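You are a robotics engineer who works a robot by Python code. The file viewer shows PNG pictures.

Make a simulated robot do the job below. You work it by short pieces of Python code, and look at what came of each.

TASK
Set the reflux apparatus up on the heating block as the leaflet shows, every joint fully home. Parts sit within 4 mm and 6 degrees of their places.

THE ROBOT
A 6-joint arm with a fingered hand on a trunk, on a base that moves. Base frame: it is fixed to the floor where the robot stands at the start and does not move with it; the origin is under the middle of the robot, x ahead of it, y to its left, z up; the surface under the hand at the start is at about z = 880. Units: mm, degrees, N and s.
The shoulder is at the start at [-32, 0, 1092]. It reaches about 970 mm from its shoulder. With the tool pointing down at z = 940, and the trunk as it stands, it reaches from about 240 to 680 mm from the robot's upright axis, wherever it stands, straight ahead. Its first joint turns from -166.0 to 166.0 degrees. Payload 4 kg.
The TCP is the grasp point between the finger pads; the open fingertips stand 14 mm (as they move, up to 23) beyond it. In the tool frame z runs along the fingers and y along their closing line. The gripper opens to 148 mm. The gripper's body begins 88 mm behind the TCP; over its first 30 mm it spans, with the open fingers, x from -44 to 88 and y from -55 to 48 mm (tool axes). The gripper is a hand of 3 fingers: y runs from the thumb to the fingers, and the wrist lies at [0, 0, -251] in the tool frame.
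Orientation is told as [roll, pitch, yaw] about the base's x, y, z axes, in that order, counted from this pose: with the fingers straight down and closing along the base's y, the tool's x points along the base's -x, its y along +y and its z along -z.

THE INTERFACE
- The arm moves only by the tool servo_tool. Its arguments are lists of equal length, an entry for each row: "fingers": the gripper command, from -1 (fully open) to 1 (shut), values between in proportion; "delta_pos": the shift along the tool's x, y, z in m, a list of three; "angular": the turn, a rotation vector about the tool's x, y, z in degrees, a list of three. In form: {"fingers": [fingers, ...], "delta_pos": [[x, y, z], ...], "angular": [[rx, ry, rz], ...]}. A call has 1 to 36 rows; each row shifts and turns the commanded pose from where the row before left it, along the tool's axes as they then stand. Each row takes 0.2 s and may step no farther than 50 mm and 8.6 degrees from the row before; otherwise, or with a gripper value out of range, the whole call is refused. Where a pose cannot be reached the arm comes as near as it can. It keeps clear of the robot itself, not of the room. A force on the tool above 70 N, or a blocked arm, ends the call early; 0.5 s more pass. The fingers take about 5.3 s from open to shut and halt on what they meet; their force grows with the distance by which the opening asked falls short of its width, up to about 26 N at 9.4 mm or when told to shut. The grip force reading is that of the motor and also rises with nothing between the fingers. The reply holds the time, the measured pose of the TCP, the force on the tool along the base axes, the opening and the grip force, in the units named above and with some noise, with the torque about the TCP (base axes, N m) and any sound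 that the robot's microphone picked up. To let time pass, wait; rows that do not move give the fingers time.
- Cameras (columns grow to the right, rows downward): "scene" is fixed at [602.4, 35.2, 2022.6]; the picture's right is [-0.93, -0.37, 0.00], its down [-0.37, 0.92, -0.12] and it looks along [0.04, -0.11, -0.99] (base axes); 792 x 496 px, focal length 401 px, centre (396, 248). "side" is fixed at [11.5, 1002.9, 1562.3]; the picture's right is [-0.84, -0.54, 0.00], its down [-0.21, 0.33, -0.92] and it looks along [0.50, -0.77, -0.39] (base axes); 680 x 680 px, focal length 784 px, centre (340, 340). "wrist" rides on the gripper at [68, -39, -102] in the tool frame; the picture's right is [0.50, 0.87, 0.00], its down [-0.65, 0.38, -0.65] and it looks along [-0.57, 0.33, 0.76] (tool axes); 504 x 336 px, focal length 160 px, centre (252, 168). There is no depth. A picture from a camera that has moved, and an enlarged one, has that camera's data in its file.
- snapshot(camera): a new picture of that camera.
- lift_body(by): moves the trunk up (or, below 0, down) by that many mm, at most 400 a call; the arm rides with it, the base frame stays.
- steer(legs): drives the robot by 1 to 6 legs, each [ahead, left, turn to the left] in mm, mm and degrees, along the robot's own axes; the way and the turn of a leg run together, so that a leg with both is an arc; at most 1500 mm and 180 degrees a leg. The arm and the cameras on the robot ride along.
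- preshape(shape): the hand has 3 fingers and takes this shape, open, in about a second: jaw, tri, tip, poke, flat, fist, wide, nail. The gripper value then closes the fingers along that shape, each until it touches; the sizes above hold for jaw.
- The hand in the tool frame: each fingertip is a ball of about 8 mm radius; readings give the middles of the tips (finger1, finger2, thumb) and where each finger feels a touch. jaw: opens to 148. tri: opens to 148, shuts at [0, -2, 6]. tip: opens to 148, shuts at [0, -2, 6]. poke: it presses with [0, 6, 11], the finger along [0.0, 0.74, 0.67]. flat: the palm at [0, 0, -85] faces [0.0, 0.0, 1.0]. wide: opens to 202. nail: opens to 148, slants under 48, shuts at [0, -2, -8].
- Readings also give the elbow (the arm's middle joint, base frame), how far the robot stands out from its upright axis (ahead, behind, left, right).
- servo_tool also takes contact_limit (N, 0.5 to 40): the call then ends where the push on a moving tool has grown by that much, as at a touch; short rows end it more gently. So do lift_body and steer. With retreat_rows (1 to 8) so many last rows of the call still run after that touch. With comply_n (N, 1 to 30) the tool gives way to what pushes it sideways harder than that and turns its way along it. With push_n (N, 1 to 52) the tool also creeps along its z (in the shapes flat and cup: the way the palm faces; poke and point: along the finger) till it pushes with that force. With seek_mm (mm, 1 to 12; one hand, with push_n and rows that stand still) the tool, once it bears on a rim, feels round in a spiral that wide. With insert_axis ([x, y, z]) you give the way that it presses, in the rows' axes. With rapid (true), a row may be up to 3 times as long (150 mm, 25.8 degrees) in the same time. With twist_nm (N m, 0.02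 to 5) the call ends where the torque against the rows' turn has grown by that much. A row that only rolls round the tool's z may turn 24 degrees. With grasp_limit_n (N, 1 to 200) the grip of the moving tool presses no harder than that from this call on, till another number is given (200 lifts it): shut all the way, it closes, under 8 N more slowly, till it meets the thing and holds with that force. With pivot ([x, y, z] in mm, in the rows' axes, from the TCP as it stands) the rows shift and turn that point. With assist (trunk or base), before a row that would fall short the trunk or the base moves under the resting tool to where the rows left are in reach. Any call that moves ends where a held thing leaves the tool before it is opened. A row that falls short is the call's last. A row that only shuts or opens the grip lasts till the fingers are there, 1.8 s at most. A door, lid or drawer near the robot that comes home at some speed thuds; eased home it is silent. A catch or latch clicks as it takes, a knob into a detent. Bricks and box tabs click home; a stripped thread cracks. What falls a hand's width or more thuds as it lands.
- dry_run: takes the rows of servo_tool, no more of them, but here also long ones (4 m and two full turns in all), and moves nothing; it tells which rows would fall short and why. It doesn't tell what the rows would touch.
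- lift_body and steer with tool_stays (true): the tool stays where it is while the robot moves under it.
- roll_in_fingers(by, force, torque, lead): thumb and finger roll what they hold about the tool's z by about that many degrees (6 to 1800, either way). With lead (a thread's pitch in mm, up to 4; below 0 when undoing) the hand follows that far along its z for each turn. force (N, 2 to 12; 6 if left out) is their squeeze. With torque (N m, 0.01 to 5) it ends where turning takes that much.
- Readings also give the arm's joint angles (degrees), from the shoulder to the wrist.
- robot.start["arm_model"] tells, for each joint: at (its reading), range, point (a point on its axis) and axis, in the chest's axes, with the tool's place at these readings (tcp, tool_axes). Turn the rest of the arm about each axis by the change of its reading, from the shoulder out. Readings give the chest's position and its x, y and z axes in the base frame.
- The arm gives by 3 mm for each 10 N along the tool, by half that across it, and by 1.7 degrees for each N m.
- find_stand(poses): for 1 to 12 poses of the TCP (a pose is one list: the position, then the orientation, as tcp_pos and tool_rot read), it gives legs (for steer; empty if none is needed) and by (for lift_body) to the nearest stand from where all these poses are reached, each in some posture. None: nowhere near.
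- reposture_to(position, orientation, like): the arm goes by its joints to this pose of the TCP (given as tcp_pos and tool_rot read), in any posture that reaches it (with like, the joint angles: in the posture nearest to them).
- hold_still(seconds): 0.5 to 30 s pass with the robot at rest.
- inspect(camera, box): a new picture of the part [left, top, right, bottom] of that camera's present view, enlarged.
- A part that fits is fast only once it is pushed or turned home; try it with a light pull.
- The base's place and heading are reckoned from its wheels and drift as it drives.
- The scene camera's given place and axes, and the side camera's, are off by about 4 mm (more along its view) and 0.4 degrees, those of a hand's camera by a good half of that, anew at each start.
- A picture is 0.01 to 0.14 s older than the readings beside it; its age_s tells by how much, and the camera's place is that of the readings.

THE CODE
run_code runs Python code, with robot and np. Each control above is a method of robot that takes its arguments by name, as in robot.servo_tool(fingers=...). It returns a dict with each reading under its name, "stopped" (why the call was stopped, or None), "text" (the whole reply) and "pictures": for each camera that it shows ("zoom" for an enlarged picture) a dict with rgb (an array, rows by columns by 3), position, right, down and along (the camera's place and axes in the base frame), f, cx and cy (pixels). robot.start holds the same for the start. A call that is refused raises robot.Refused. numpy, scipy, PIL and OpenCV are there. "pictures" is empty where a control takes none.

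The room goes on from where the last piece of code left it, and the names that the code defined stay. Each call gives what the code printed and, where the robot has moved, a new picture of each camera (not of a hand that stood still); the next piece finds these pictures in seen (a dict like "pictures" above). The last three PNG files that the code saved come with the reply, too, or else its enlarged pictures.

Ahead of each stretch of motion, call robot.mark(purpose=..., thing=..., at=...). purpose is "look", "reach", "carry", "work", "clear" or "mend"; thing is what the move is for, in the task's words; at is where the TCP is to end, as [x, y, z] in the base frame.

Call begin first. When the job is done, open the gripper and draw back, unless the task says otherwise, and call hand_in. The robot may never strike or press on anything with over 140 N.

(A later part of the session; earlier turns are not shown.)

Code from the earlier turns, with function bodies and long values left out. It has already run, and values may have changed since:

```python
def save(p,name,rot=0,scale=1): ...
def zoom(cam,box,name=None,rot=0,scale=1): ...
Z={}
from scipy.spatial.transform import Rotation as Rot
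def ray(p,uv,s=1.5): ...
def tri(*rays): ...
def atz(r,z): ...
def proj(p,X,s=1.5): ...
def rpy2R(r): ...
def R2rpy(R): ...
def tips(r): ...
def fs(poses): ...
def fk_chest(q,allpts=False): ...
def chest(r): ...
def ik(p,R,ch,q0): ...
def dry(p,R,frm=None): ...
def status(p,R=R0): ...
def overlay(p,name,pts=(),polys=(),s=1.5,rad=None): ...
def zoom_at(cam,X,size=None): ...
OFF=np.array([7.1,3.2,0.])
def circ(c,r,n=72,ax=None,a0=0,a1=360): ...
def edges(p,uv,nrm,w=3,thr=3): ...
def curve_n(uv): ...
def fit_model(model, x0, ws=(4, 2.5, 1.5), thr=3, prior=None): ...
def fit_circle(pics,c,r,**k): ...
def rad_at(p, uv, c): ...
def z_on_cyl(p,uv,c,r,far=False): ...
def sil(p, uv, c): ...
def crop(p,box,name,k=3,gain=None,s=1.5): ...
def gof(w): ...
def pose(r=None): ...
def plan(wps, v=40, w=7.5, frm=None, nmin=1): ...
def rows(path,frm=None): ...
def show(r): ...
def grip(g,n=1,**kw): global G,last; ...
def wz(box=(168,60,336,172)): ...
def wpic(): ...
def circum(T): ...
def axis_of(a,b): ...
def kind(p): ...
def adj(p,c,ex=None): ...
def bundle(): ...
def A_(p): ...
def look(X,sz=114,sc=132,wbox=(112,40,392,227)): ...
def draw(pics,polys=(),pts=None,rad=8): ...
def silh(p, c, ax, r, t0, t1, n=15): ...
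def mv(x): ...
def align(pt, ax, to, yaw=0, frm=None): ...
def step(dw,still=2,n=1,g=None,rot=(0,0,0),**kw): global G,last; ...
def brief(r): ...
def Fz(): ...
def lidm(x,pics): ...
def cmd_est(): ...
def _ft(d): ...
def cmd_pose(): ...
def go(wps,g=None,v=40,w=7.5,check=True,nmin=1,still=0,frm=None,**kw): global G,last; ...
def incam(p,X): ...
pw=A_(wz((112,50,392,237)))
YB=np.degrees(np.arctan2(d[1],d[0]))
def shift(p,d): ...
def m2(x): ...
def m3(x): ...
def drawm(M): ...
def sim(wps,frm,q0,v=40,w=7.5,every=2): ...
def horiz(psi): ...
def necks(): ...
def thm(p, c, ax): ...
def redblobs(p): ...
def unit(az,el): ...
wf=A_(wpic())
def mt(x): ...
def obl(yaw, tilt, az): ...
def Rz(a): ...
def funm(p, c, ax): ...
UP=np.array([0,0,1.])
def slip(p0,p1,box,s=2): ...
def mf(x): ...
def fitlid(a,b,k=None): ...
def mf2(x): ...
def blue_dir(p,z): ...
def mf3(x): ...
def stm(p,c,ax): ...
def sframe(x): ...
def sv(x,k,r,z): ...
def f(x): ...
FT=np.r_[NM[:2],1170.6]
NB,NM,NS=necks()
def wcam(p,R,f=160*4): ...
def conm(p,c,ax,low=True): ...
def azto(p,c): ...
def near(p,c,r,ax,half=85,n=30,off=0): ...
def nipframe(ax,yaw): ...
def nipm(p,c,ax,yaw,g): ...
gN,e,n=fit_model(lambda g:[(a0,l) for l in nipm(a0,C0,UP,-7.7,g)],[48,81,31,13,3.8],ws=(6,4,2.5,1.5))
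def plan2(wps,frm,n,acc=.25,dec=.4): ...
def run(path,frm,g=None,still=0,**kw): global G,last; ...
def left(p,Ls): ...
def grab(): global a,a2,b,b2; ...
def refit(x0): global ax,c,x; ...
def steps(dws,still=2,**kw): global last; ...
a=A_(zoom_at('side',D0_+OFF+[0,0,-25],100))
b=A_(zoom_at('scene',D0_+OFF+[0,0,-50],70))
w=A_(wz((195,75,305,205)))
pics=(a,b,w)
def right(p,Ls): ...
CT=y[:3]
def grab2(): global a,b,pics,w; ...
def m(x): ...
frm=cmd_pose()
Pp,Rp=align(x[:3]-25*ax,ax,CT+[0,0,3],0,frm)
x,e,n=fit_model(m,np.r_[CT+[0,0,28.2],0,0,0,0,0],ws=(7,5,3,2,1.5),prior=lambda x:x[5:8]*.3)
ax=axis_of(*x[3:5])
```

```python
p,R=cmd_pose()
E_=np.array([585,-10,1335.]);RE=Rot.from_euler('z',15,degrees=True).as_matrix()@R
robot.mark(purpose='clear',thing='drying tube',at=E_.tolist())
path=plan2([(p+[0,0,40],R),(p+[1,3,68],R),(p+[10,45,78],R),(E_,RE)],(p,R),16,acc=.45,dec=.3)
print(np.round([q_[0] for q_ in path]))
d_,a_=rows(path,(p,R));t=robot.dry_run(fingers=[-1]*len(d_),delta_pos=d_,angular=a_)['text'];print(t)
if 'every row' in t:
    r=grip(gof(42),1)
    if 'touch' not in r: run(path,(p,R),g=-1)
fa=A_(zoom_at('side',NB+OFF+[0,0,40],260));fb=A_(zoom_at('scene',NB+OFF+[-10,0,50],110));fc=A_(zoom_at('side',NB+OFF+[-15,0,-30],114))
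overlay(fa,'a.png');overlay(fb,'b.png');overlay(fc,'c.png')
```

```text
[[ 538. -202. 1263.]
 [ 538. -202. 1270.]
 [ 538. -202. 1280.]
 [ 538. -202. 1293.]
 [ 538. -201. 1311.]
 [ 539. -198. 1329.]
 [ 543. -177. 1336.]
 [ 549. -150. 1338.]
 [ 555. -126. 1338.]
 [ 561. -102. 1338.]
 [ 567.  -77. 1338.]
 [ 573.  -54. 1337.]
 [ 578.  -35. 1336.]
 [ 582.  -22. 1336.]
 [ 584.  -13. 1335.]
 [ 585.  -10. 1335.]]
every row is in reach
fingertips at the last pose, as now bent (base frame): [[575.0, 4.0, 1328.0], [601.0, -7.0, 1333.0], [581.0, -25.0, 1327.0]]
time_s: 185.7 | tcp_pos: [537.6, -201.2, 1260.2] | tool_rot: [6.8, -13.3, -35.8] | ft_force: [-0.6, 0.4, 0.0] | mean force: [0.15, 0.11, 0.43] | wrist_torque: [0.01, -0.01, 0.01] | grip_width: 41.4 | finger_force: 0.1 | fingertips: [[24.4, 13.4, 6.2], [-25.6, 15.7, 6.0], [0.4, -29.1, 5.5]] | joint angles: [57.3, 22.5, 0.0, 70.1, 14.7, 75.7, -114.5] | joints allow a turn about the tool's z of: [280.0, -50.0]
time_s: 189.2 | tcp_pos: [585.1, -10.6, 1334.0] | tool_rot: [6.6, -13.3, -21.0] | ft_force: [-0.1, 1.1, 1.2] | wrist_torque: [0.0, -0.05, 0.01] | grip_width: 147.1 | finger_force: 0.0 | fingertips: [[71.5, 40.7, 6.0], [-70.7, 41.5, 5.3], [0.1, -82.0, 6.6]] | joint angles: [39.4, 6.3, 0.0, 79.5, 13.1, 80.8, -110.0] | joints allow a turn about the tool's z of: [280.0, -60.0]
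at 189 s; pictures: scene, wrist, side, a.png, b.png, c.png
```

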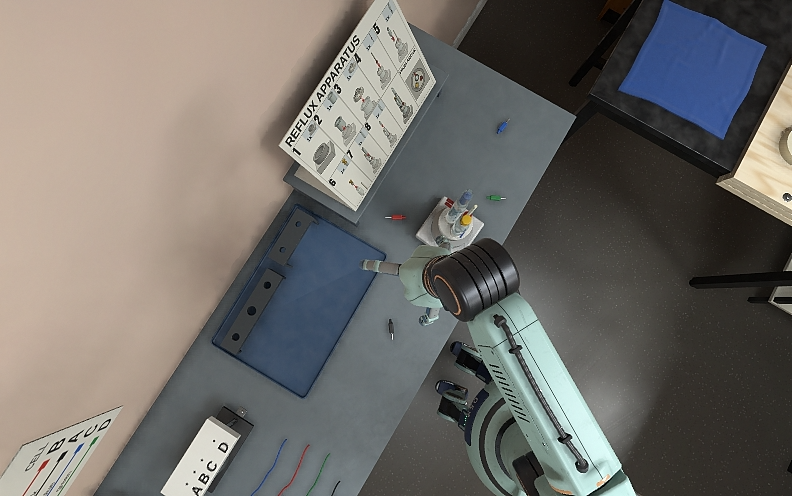

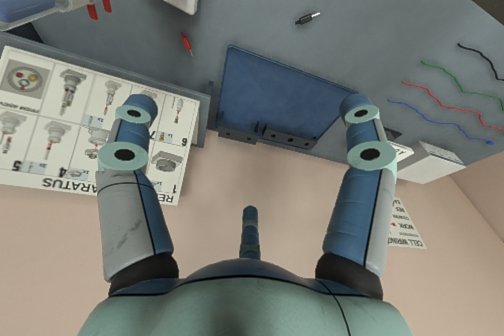

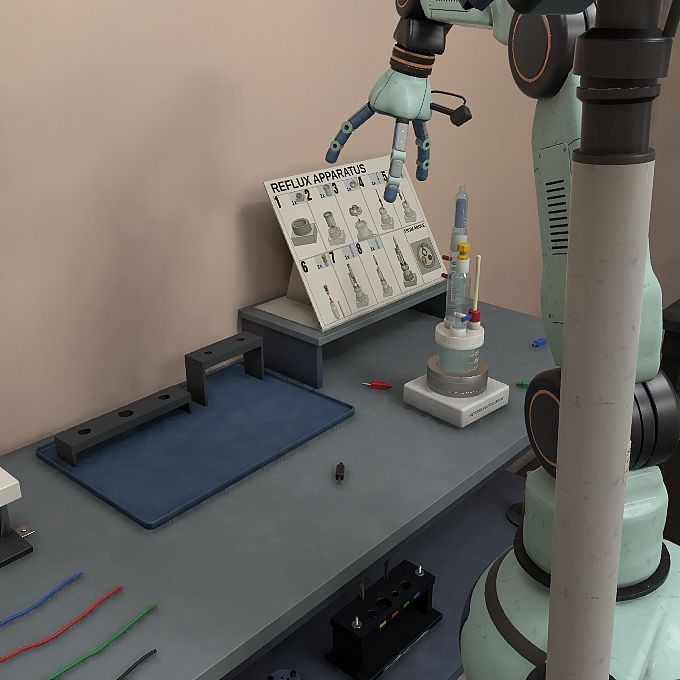

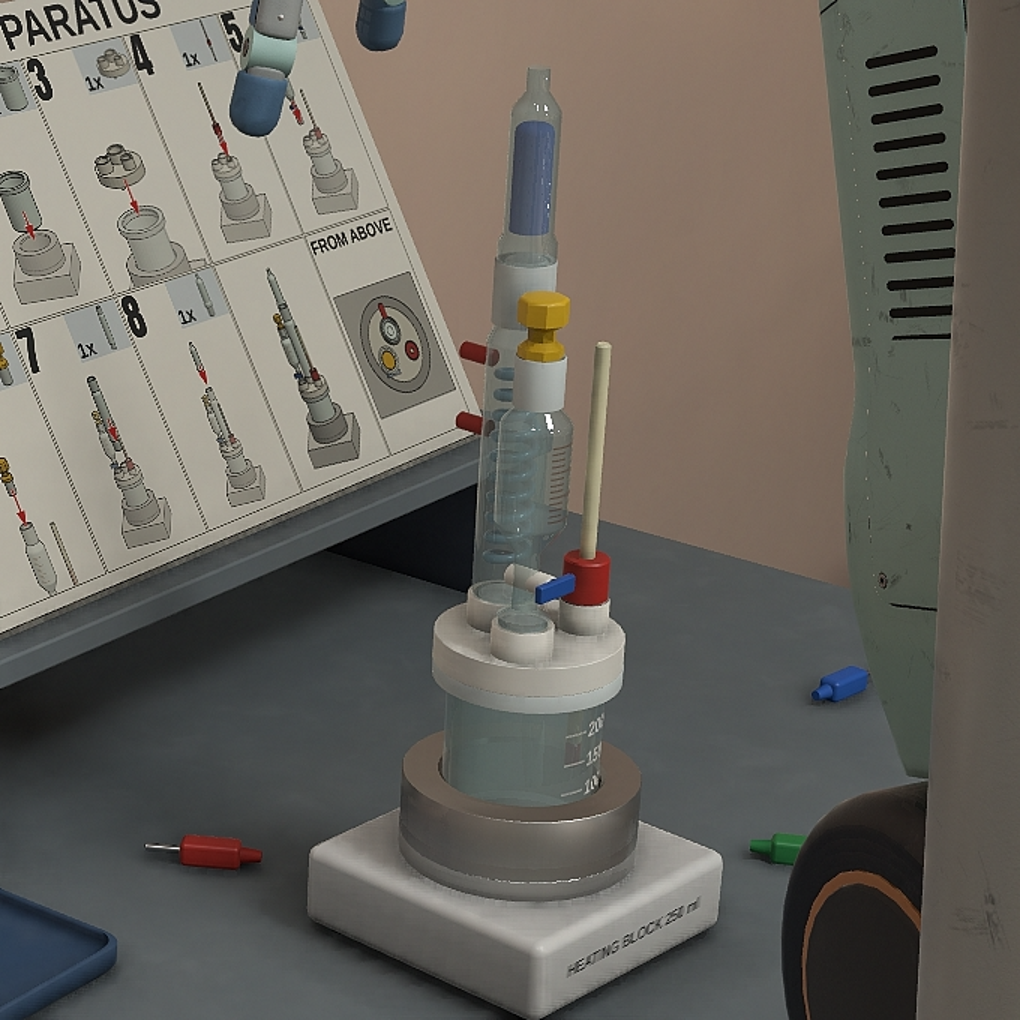

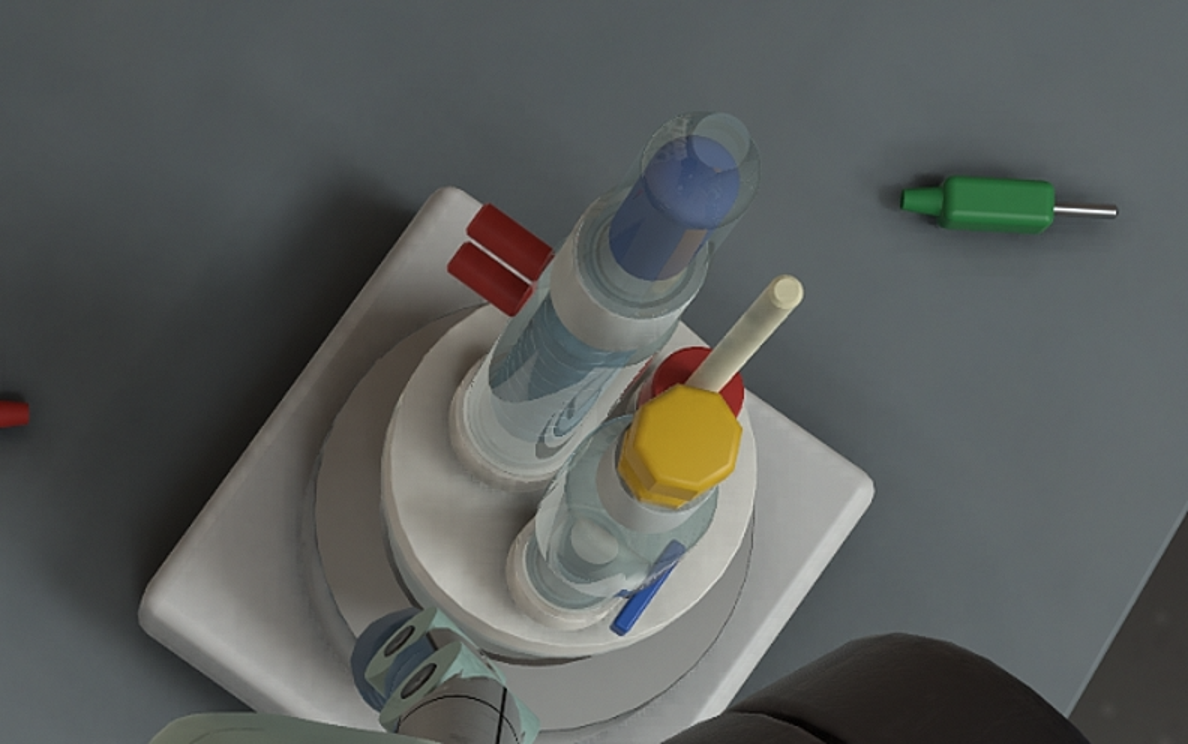

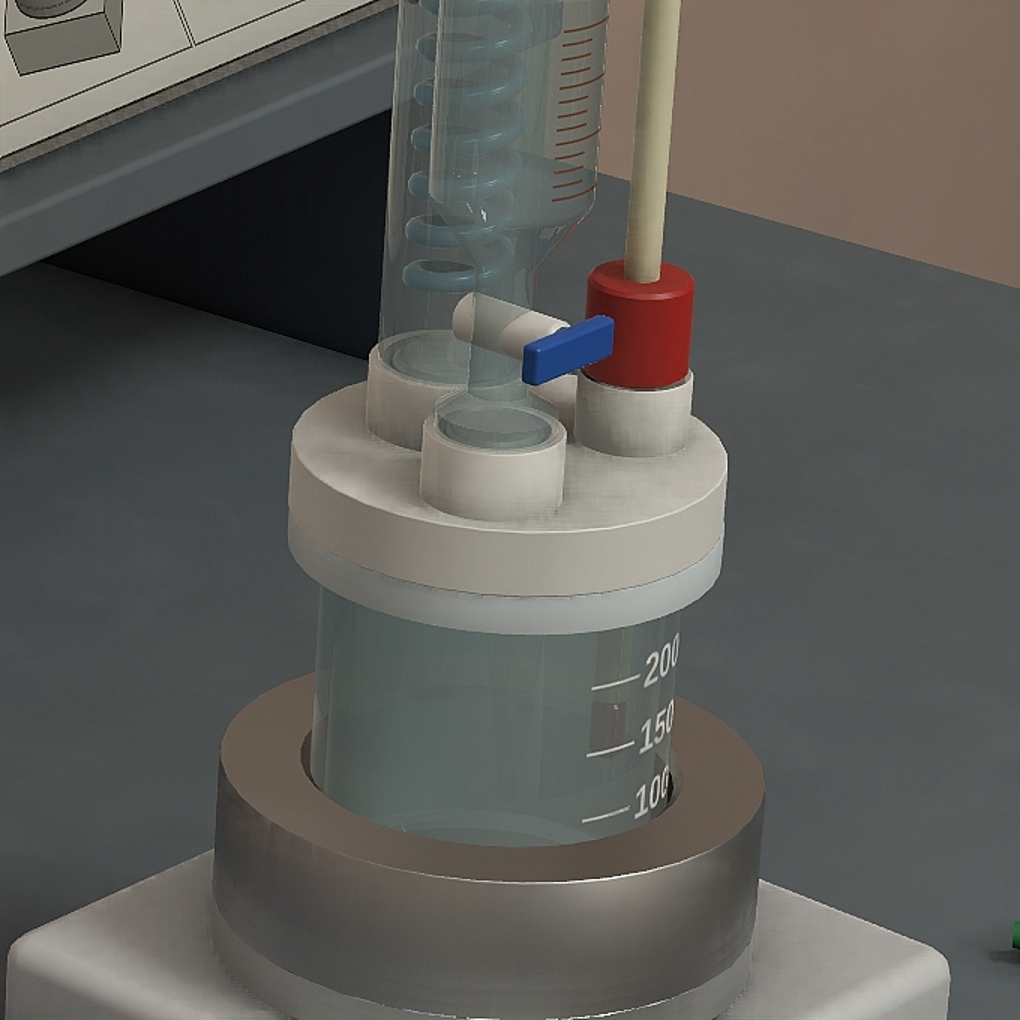

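```python
a=A_(zoom_at('side',CT+OFF+[0,0,0],114));b=A_(zoom_at('scene',NB+OFF+[-10,0,70],100))
def m(x):
    c=x[:3];d=nipframe(UP,x[3]);t=x[4:7]
    M=[(a,l) for l in [near(a,c,13.35,UP,80)]+silh(a,c,UP,13.35,-12,-2,6)+nipm(a,c,UP,x[3],gN)[:2]+[circ(t,4.8,24)]+silh(a,t,UP,4.8,-8,-1,6)]]
    M+=[(b,near(b,c,13.35,UP,80)),(b,circ(t,4.8,24))]
    for h in gN[:2]: M+=[(b,l) for l in silh(b,c-h*UP,d,3.94,18,29,8)]
    return M
x,e,n=fit_model(m,np.r_[CT,YB,CT+[0,0,83.4]])
print('condenser top off',x[:3]-NB-[0,0,155.5],'yaw off',x[3]-YB,'tube tip off',x[4:7]-NB-[0,0,238.9],e)
print('tap',blue_dir(A_(zoom_at('scene',NM+OFF+[-22,5,20],24)),NM[2]+20))
lf=zoom('side',[380,225,450,295])
M=m(x);overlay(a,'a.png',[],[l for q,l in M if q is a]+[circ(FT,10.8)]);overlay(b,'b.png',[],[l for q,l in M if q is b]+[circ(NB,15.9),circ(NM,13.4)]);overlay(lf,'c.png')
```

```text
Traceback (most recent call last):
  File "code106", line 4
    M=[(a,l) for l in [near(a,c,13.35,UP,80)]+silh(a,c,UP,13.35,-12,-2,6)+nipm(a,c,UP,x[3],gN)[:2]+[circ(t,4.8,24)]+silh(a,t,UP,4.8,-8,-1,6)]]
                                                                                                                                             ^
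SyntaxError: unmatched ']'
at 189 s; pictures: none, as the robot has not moved
```

```python
a=A_(zoom_at('side',CT+OFF+[0,0,0],114));b=A_(zoom_at('scene',NB+OFF+[-10,0,70],100))
def m(x):
    c=x[:3];d=nipframe(UP,x[3]);t=x[4:7]
    A=[near(a,c,13.35,UP,80),circ(t,4.8,24)]+silh(a,c,UP,13.35,-12,-2,6)+nipm(a,c,UP,x[3],gN)[:2]+silh(a,t,UP,4.8,-8,-1,6)
    M=[(a,l) for l in A]+[(b,near(b,c,13.35,UP,80)),(b,circ(t,4.8,24))]
    for h in gN[:2]: M+=[(b,l) for l in silh(b,c-h*UP,d,3.94,18,29,8)]
    return M
x,e,n=fit_model(m,np.r_[CT,YB,CT+[0,0,83.4]])
print('condenser top off',x[:3]-NB-[0,0,155.5],'yaw off',x[3]-YB,'tube tip off',x[4:7]-NB-[0,0,238.9],e)
print('tap',blue_dir(A_(zoom_at('scene',NM+OFF+[-22,5,20],24)),NM[2]+20))
lf=zoom('side',[380,225,450,295])
M=m(x);overlay(a,'a.png',[],[l for q,l in M if q is a]+[circ(FT,10.8)]);overlay(b,'b.png',[],[l for q,l in M if q is b]+[circ(NB,15.9),circ(NM,13.4)]);overlay(lf,'c.png')
```

```text
condenser top off [-0.54 -0.31  0.13] yaw off 0.2805793167903037 tube tip off [-0.58 -0.23  0.47] 0.2389232185487922
tap ((502.19927978515625, -164.6813507080078), (17.15434455871582, 3.607574224472046), 76.2083740234375)
at 189 s; pictures: a.png, b.png, c.png
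```

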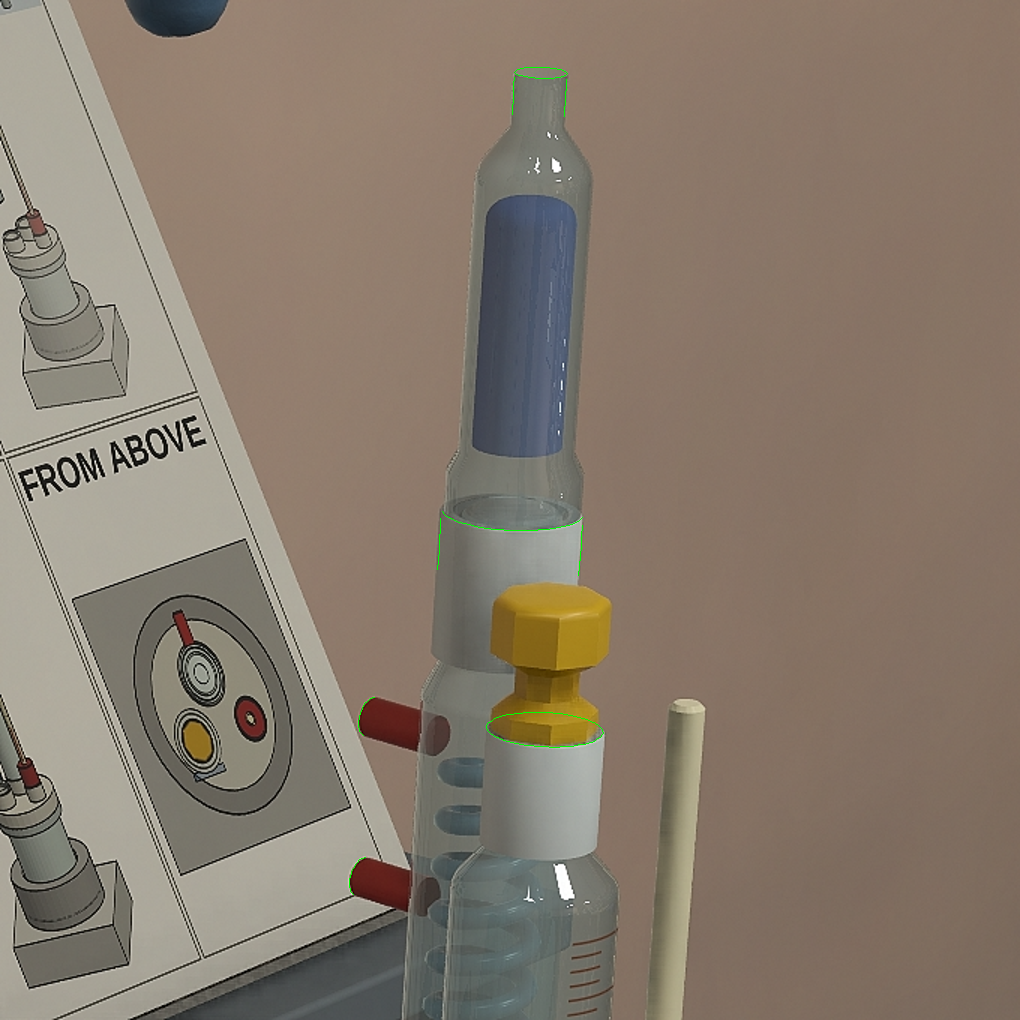

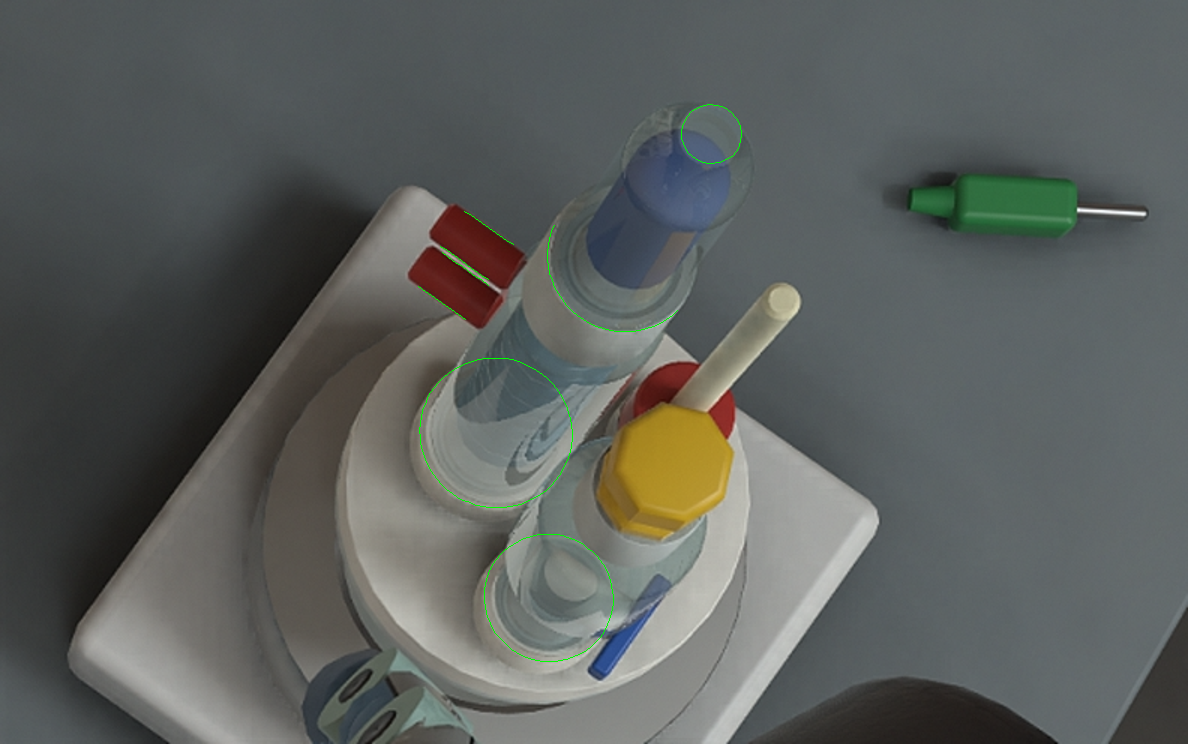

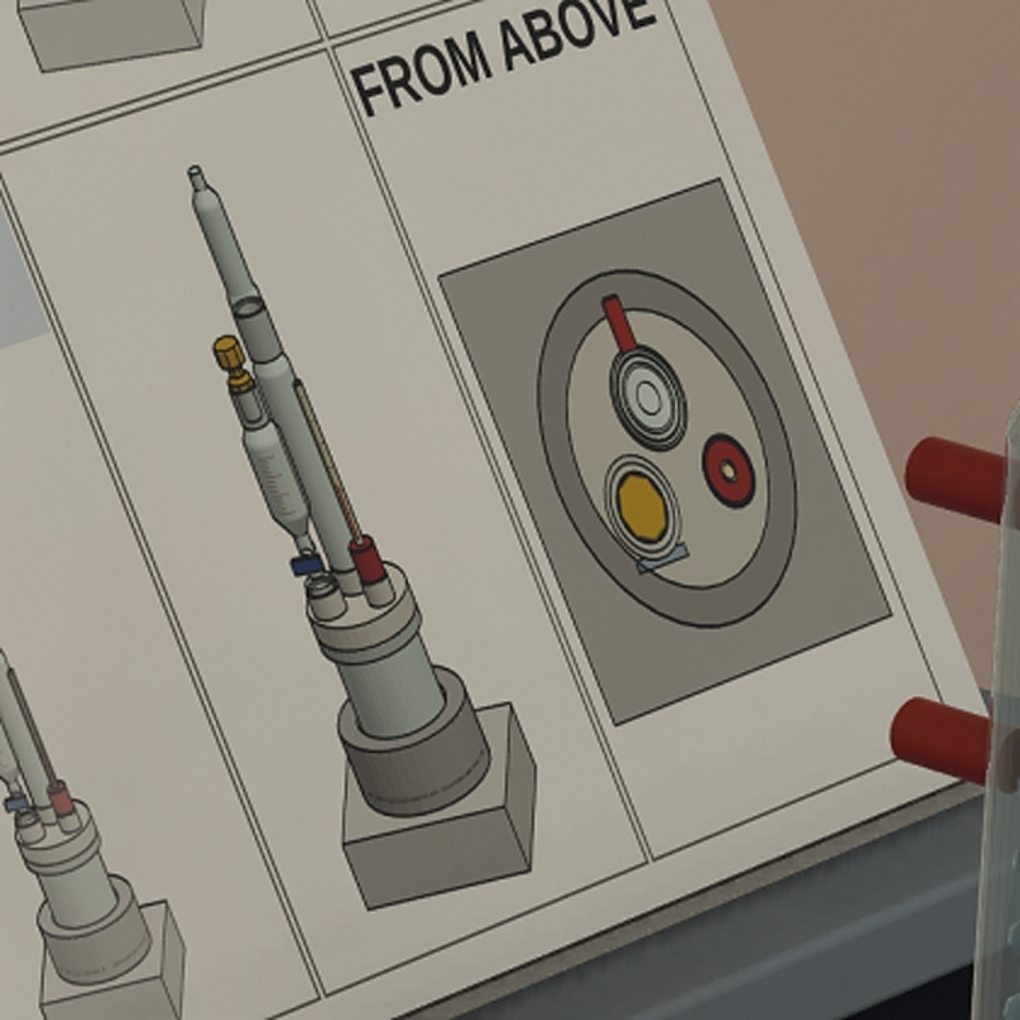

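```python
lf=zoom('side',[392,245,412,270]);overlay(lf,'a.png')
lf2=zoom('side',[368,185,398,228]);overlay(lf2,'b.png')
def ispic(v): return isinstance(v,dict) and 'rgb' in v and 'position' in v
ALL={}
for k,v in list(globals().items()):
    if ispic(v): ALL[k]=v
    elif isinstance(v,(tuple,list)) and len(v) and any(ispic(u) for u in v):
        for i,u in enumerate(v):
            if ispic(u): ALL[f'{k}[{i}]']=u
    elif isinstance(v,dict) and k!='ALL':
        for kk,u in v.items():
            if ispic(u): ALL[f'{k}[{kk}]']=u
for k,v in ALL.items(): print(k,np.round(v['position']),round(v['f']),v['rgb'].shape)
import os;print(os.listdir('.'))
```

```text
seen[scene] [ 602.   35. 2023.] 401 (496, 792, 3)
seen[wrist] [ 483.  -26. 1414.] 160 (336, 504, 3)
seen[side] [  12. 1003. 1562.] 784 (680, 680, 3)
a [   8. 1000. 1565.] 4675 (680, 680, 3)
b [ 596.   35. 2023.] 3173 (496, 792, 3)
Z[blk_sc] [ 602.   35. 2023.] 2394 (496, 792, 3)
Z[blk_sd] [  12. 1003. 1562.] 4594 (680, 680, 3)
Z[stp_sd] [  12. 1003. 1562.] 4675 (680, 680, 3)
Z[ves_sc] [ 602.   35. 2023.] 2394 (496, 792, 3)
Z[rack_sc] [ 602.   35. 2023.] 2394 (496, 792, 3)
Z[lid_sc] [ 602.   35. 2023.] 1948 (496, 792, 3)
Z[rack_sd] [  12. 1003. 1562.] 4441 (680, 680, 3)
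Z[lid_sd] [  12. 1003. 1562.] 4675 (680, 680, 3)
Z[th_sd] [  12. 1003. 1562.] 4675 (680, 680, 3)
Z[h0_sc] [ 602.   35. 2023.] 2394 (496, 792, 3)
Z[h0_sd] [  12. 1003. 1562.] 4441 (680, 680, 3)
Z[w0] [ 376.  -69. 1257.] 160 (336, 504, 3)
Z[h1_sc] [ 602.   35. 2023.] 2394 (496, 792, 3)
Z[h1_sd] [  12. 1003. 1562.] 4100 (680, 680, 3)
Z[w1] [ 518.   77. 1326.] 160 (336, 504, 3)
Z[h2_sc] [ 602.   35. 2023.] 1983 (496, 792, 3)
Z[h2_sd] [  12. 1003. 1562.] 3807 (680, 680, 3)
Z[w2] [ 551.  180. 1328.] 160 (336, 504, 3)
Z[h3_sd] [  12. 1003. 1562.] 4100 (680, 680, 3)
Z[h3_sc] [ 602.   35. 2023.] 2394 (496, 792, 3)
Z[w3] [ 769.   18. 1104.] 160 (336, 504, 3)
Z[w3z] [ 769.   18. 1104.] 361 (336, 504, 3)
Z[h4_sd] [  12. 1003. 1562.] 4100 (680, 680, 3)
Z[h4_sc] [ 602.   35. 2023.] 2404 (496, 792, 3)
Z[w4z] [ 769.   18. 1077.] 288 (336, 504, 3)
Z[h5_sd] [  12. 1003. 1562.] 4100 (680, 680, 3)
Z[h5_sc] [ 602.   35. 2023.] 2394 (496, 792, 3)
Z[w5z] [ 445. -182. 1146.] 288 (336, 504, 3)
Z[h6_sd] [  12. 1003. 1562.] 4675 (680, 680, 3)
Z[w5] [ 445. -182. 1146.] 160 (336, 504, 3)
Z[w5a] [ 445. -182. 1146.] 317 (336, 504, 3)
Z[w5b] [ 445. -182. 1146.] 481 (336, 504, 3)
Z[w5c] [ 445. -182. 1146.] 481 (336, 504, 3)
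Z[D0] [  12. 1003. 1562.] 784 (680, 680, 3)
Z[S0] [ 602.   35. 2023.] 401 (496, 792, 3)
Z[t_a] [   8. 1000. 1565.] 8883 (680, 680, 3)
Z[t_b] [ 596.   35. 2023.] 3967 (496, 792, 3)
Z[st_w0] [ 818.   71. 1103.] 641 (336, 504, 3)
S0 [ 602.   35. 2023.] 401 (496, 792, 3)
D0 [  12. 1003. 1562.] 784 (680, 680, 3)
pics[0] [   8. 1000. 1565.] 5922 (680, 680, 3)
pics[1] [ 596.   35. 2023.] 5289 (496, 792, 3)
pics[2] [ 433. -189. 1341.] 414 (336, 504, 3)
pw [ 712.  291. 1027.] 288 (336, 504, 3)
bs [ 596.   35. 2023.] 2394 (496, 792, 3)
w [ 433. -189. 1341.] 414 (336, 504, 3)
a2 [   8. 1000. 1565.] 8883 (680, 680, 3)
w0 [ 815.   70. 1079.] 641 (336, 504, 3)
wf [ 684.  239. 1021.] 160 (336, 504, 3)
w1 [ 817.   71. 1090.] 641 (336, 504, 3)
w2 [ 421. -136. 1288.] 1346 (336, 504, 3)
pcon0[0] [   8. 1000. 1565.] 4264 (680, 680, 3)
pcon0[1] [ 596.   35. 2023.] 3173 (496, 792, 3)
pcon0[2] [ 849.  268. 1182.] 288 (336, 504, 3)
ap[0] [   8. 1000. 1565.] 4675 (680, 680, 3)
ap[1] [ 596.   35. 2023.] 3526 (496, 792, 3)
ap[2] [ 849.  268. 1182.] 288 (336, 504, 3)
pg[0] [   8. 1000. 1565.] 4675 (680, 680, 3)
pg[1] [ 596.   35. 2023.] 2394 (496, 792, 3)
pg[2] [ 843.  290. 1059.] 288 (336, 504, 3)
a0 [   8. 1000. 1565.] 4264 (680, 680, 3)
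sc [ 596.   35. 2023.] 401 (496, 792, 3)
w_lift [ 849.  267. 1190.] 385 (336, 504, 3)
b2 [ 596.   35. 2023.] 6211 (496, 792, 3)
d1 [   8. 1000. 1565.] 5922 (680, 680, 3)
d2 [ 596.   35. 2023.] 4517 (496, 792, 3)
bCT [ 596.   35. 2023.] 3967 (496, 792, 3)
aCT [   8. 1000. 1565.] 6662 (680, 680, 3)
fa [   8. 1000. 1565.] 2050 (680, 680, 3)
fb [ 596.   35. 2023.] 2880 (496, 792, 3)
fc [   8. 1000. 1565.] 4675 (680, 680, 3)
lf [  12. 1003. 1562.] 12540 (680, 680, 3)
lf2 [  12. 1003. 1562.] 12394 (680, 680, 3)
['now.json', '.link', '.new', 'a.png', '.mark', 'c.png', '.shown', 'printed.txt', 'pics', 'b.png']
at 189 s; pictures: a.png, b.png
```

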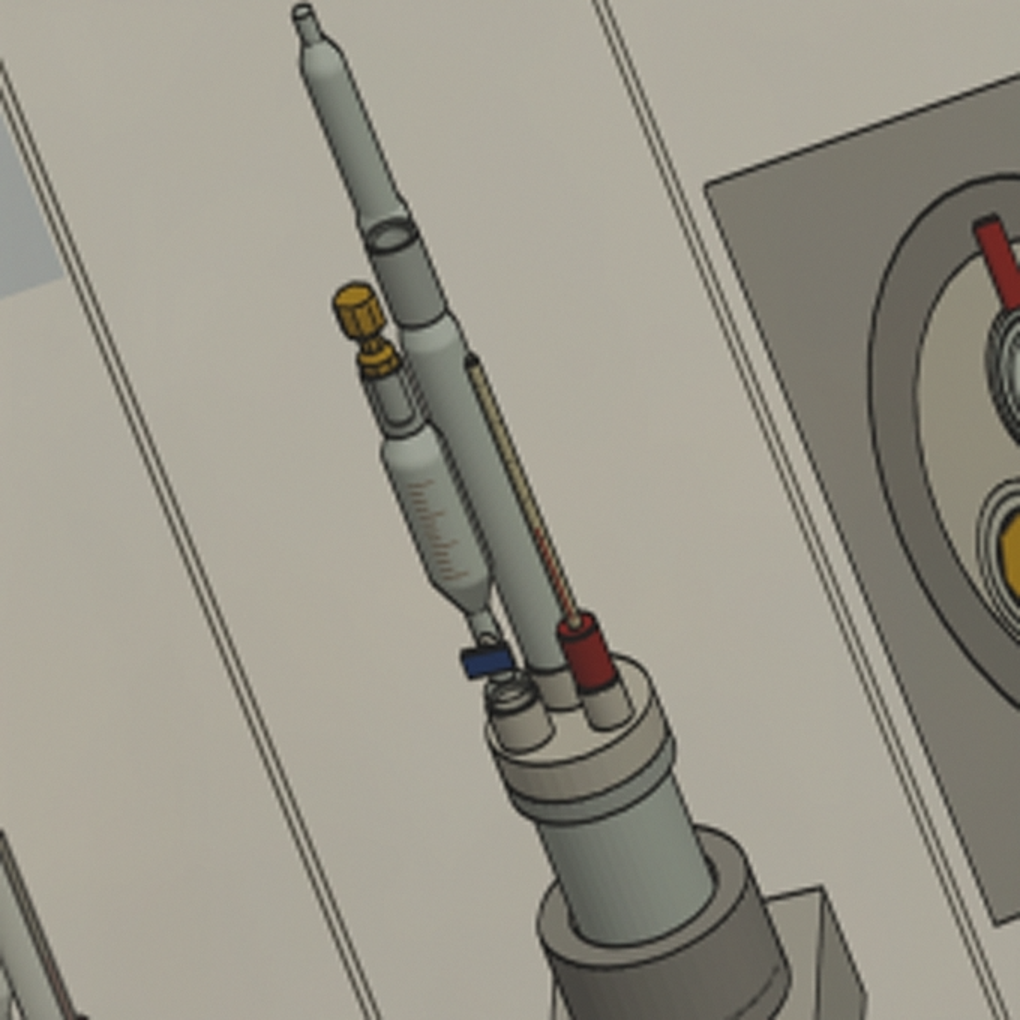

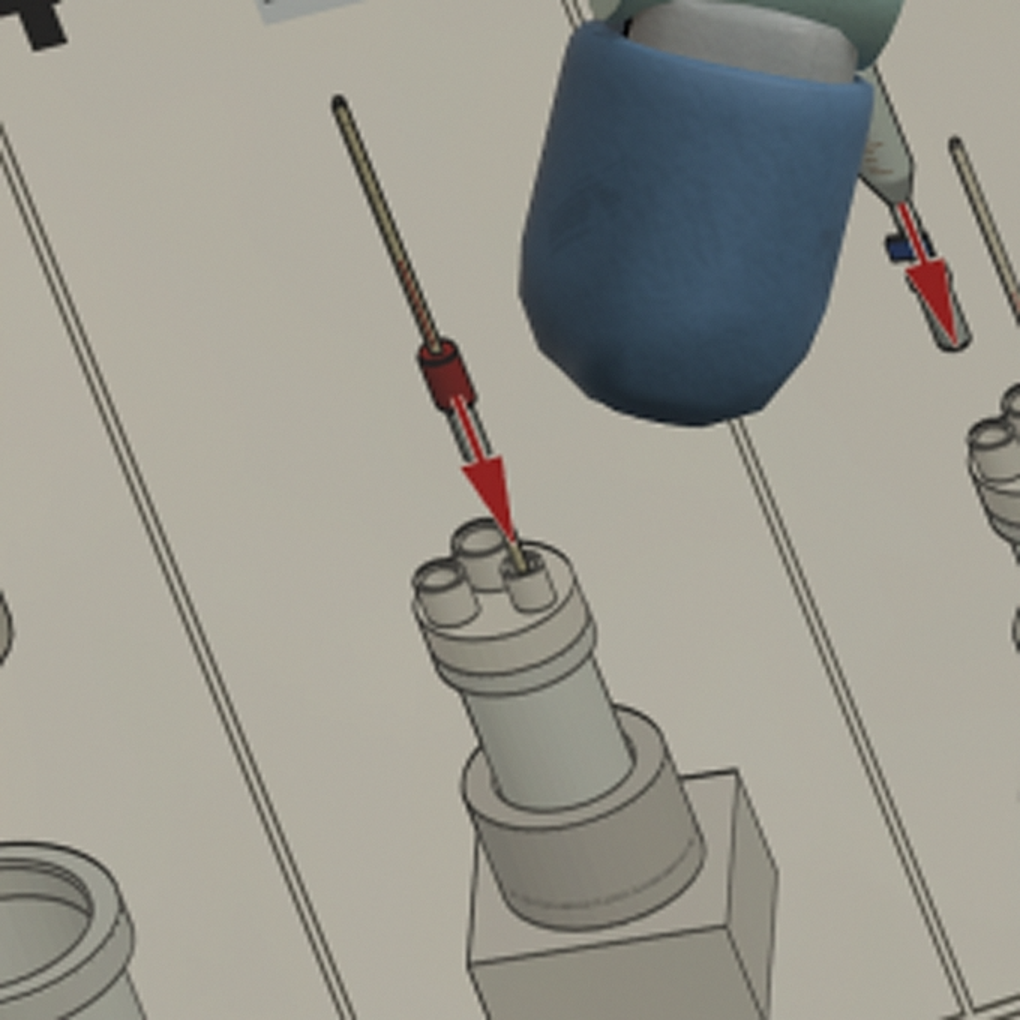

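```python
overlay(Z['th_sd'],'a.png');overlay(Z['lid_sc'],'b.png');overlay(pw,'c.png',s=2)
```

```text
at 189 s; pictures: a.png, b.png, c.png
```

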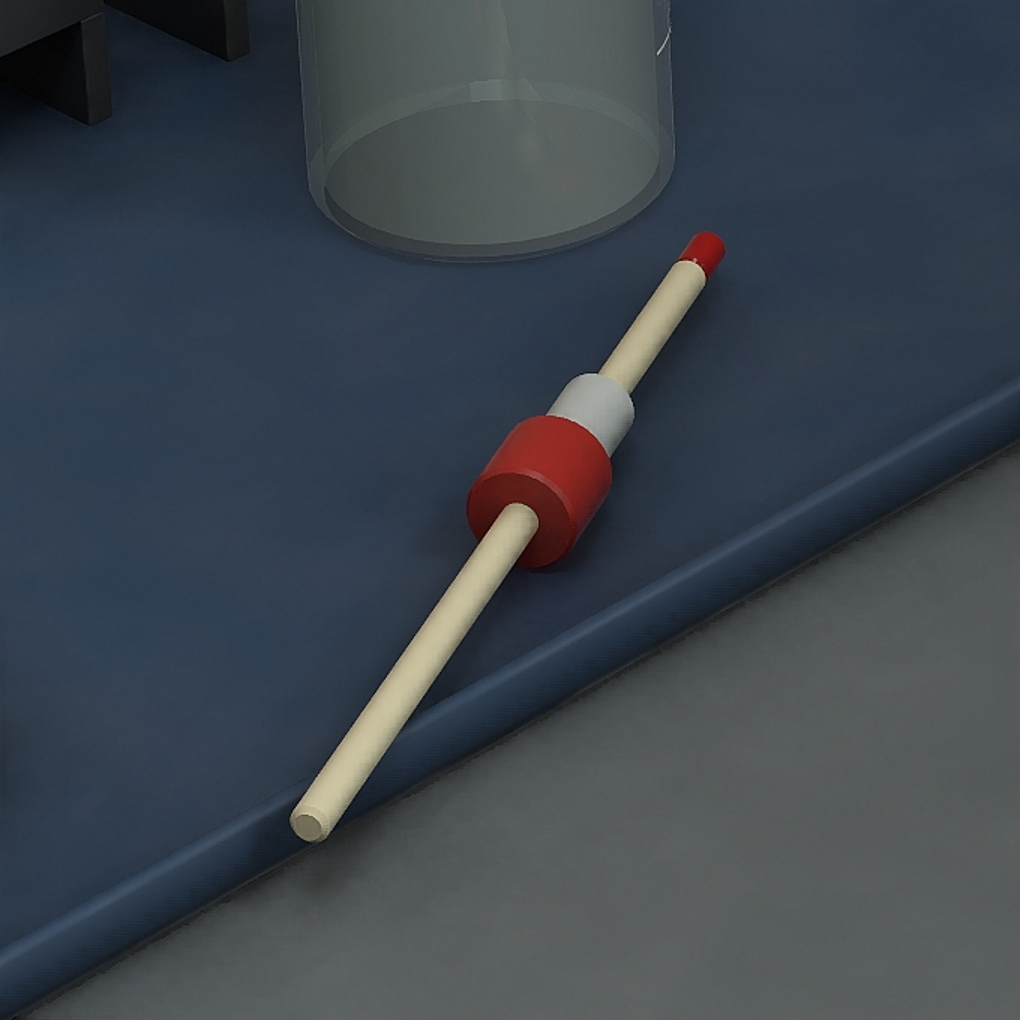

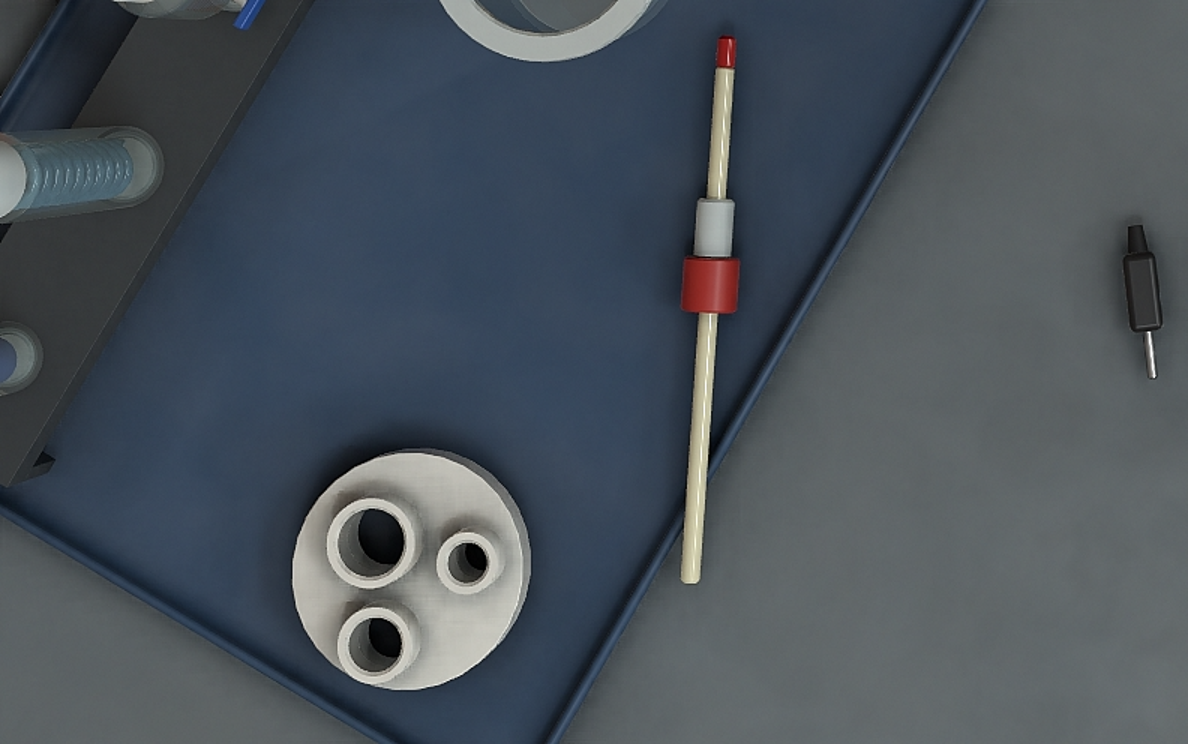

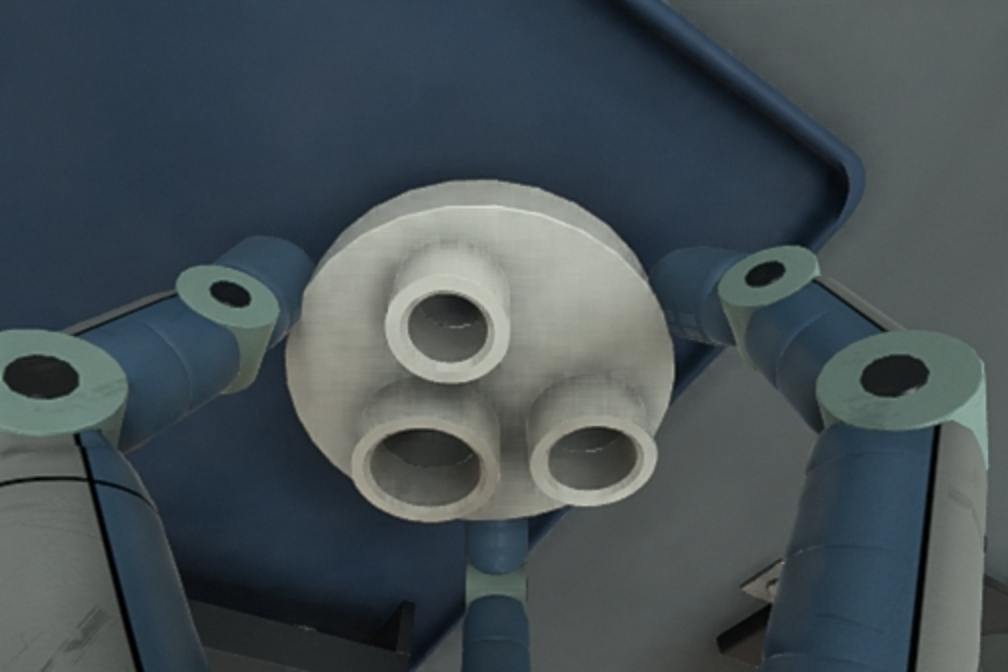

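```python
overlay(Z['t_a'],'a.png');overlay(Z['ves_sc'],'b.png');overlay(wf,'c.png',s=2)
```

```text
at 189 s; pictures: a.png, b.png, c.png
```

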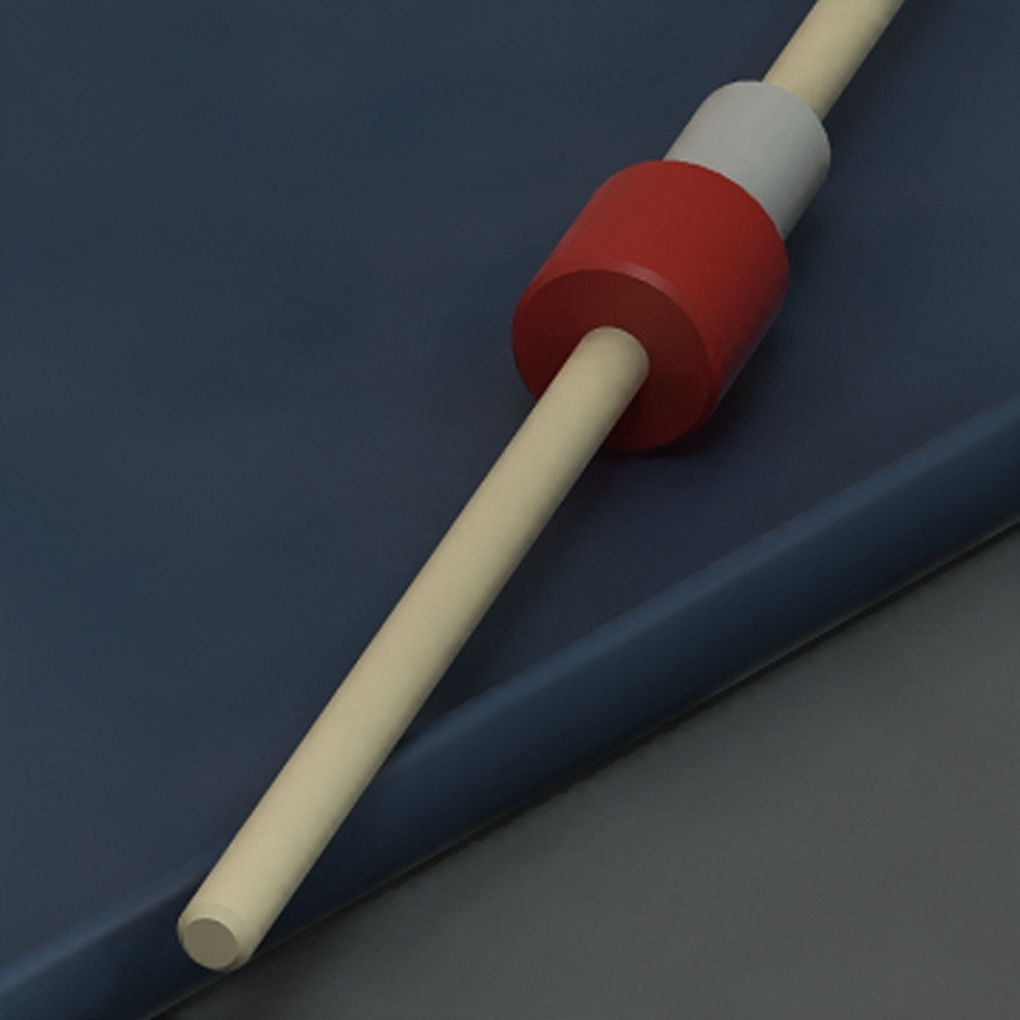

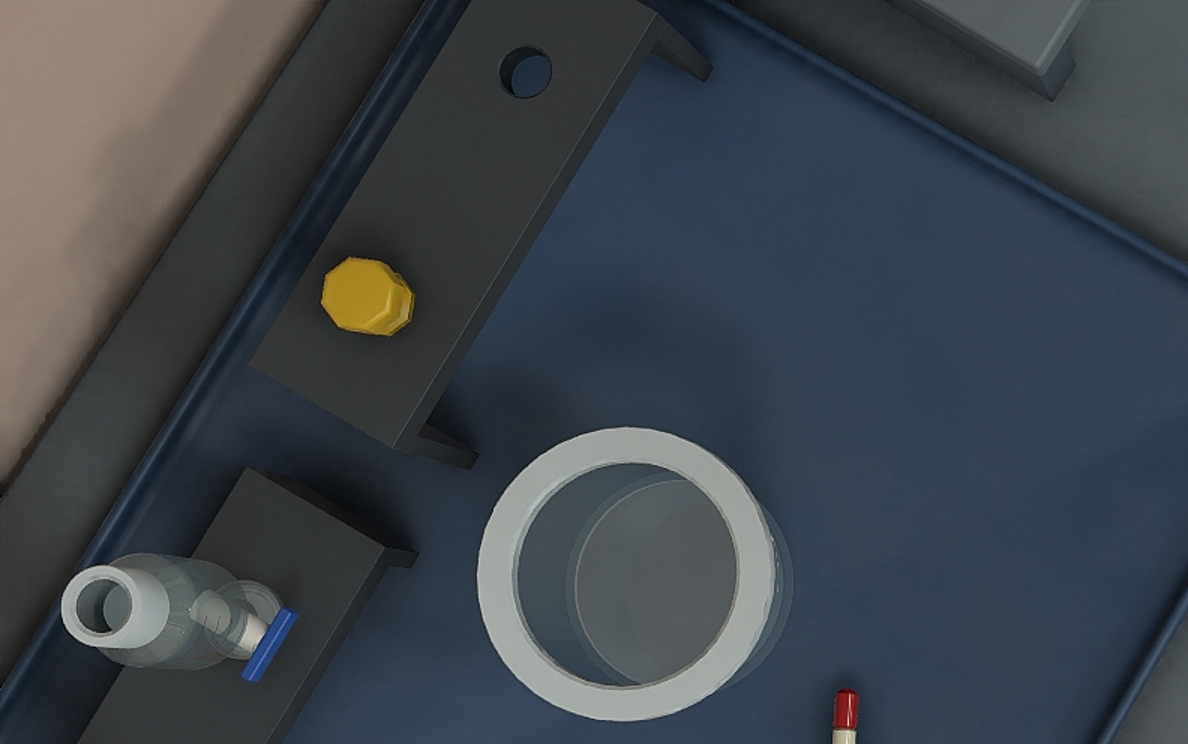

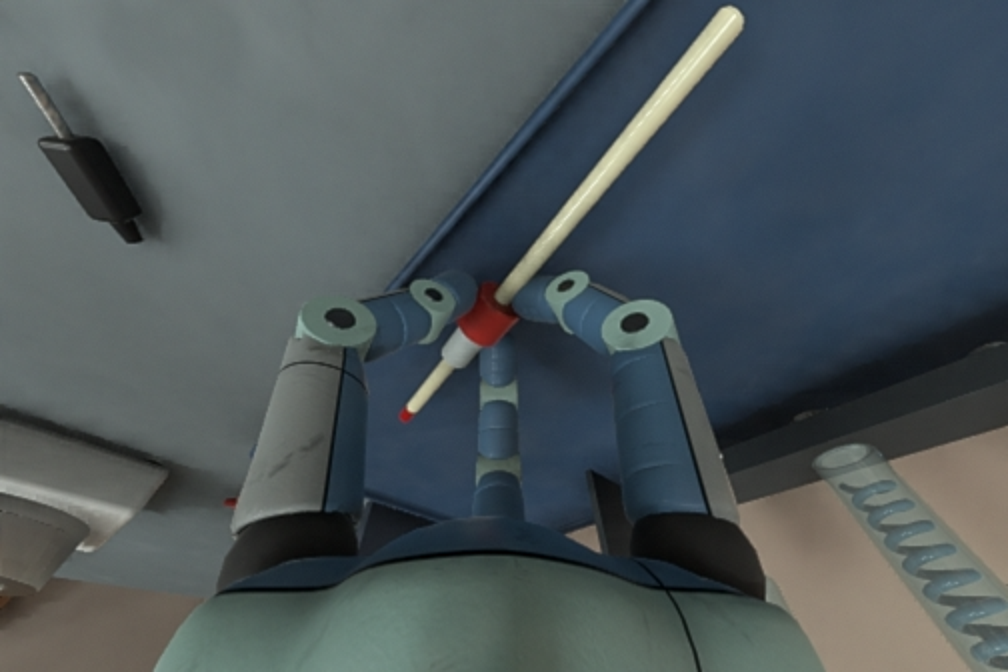

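Request:
hand_in()

```text
Handed in.
```

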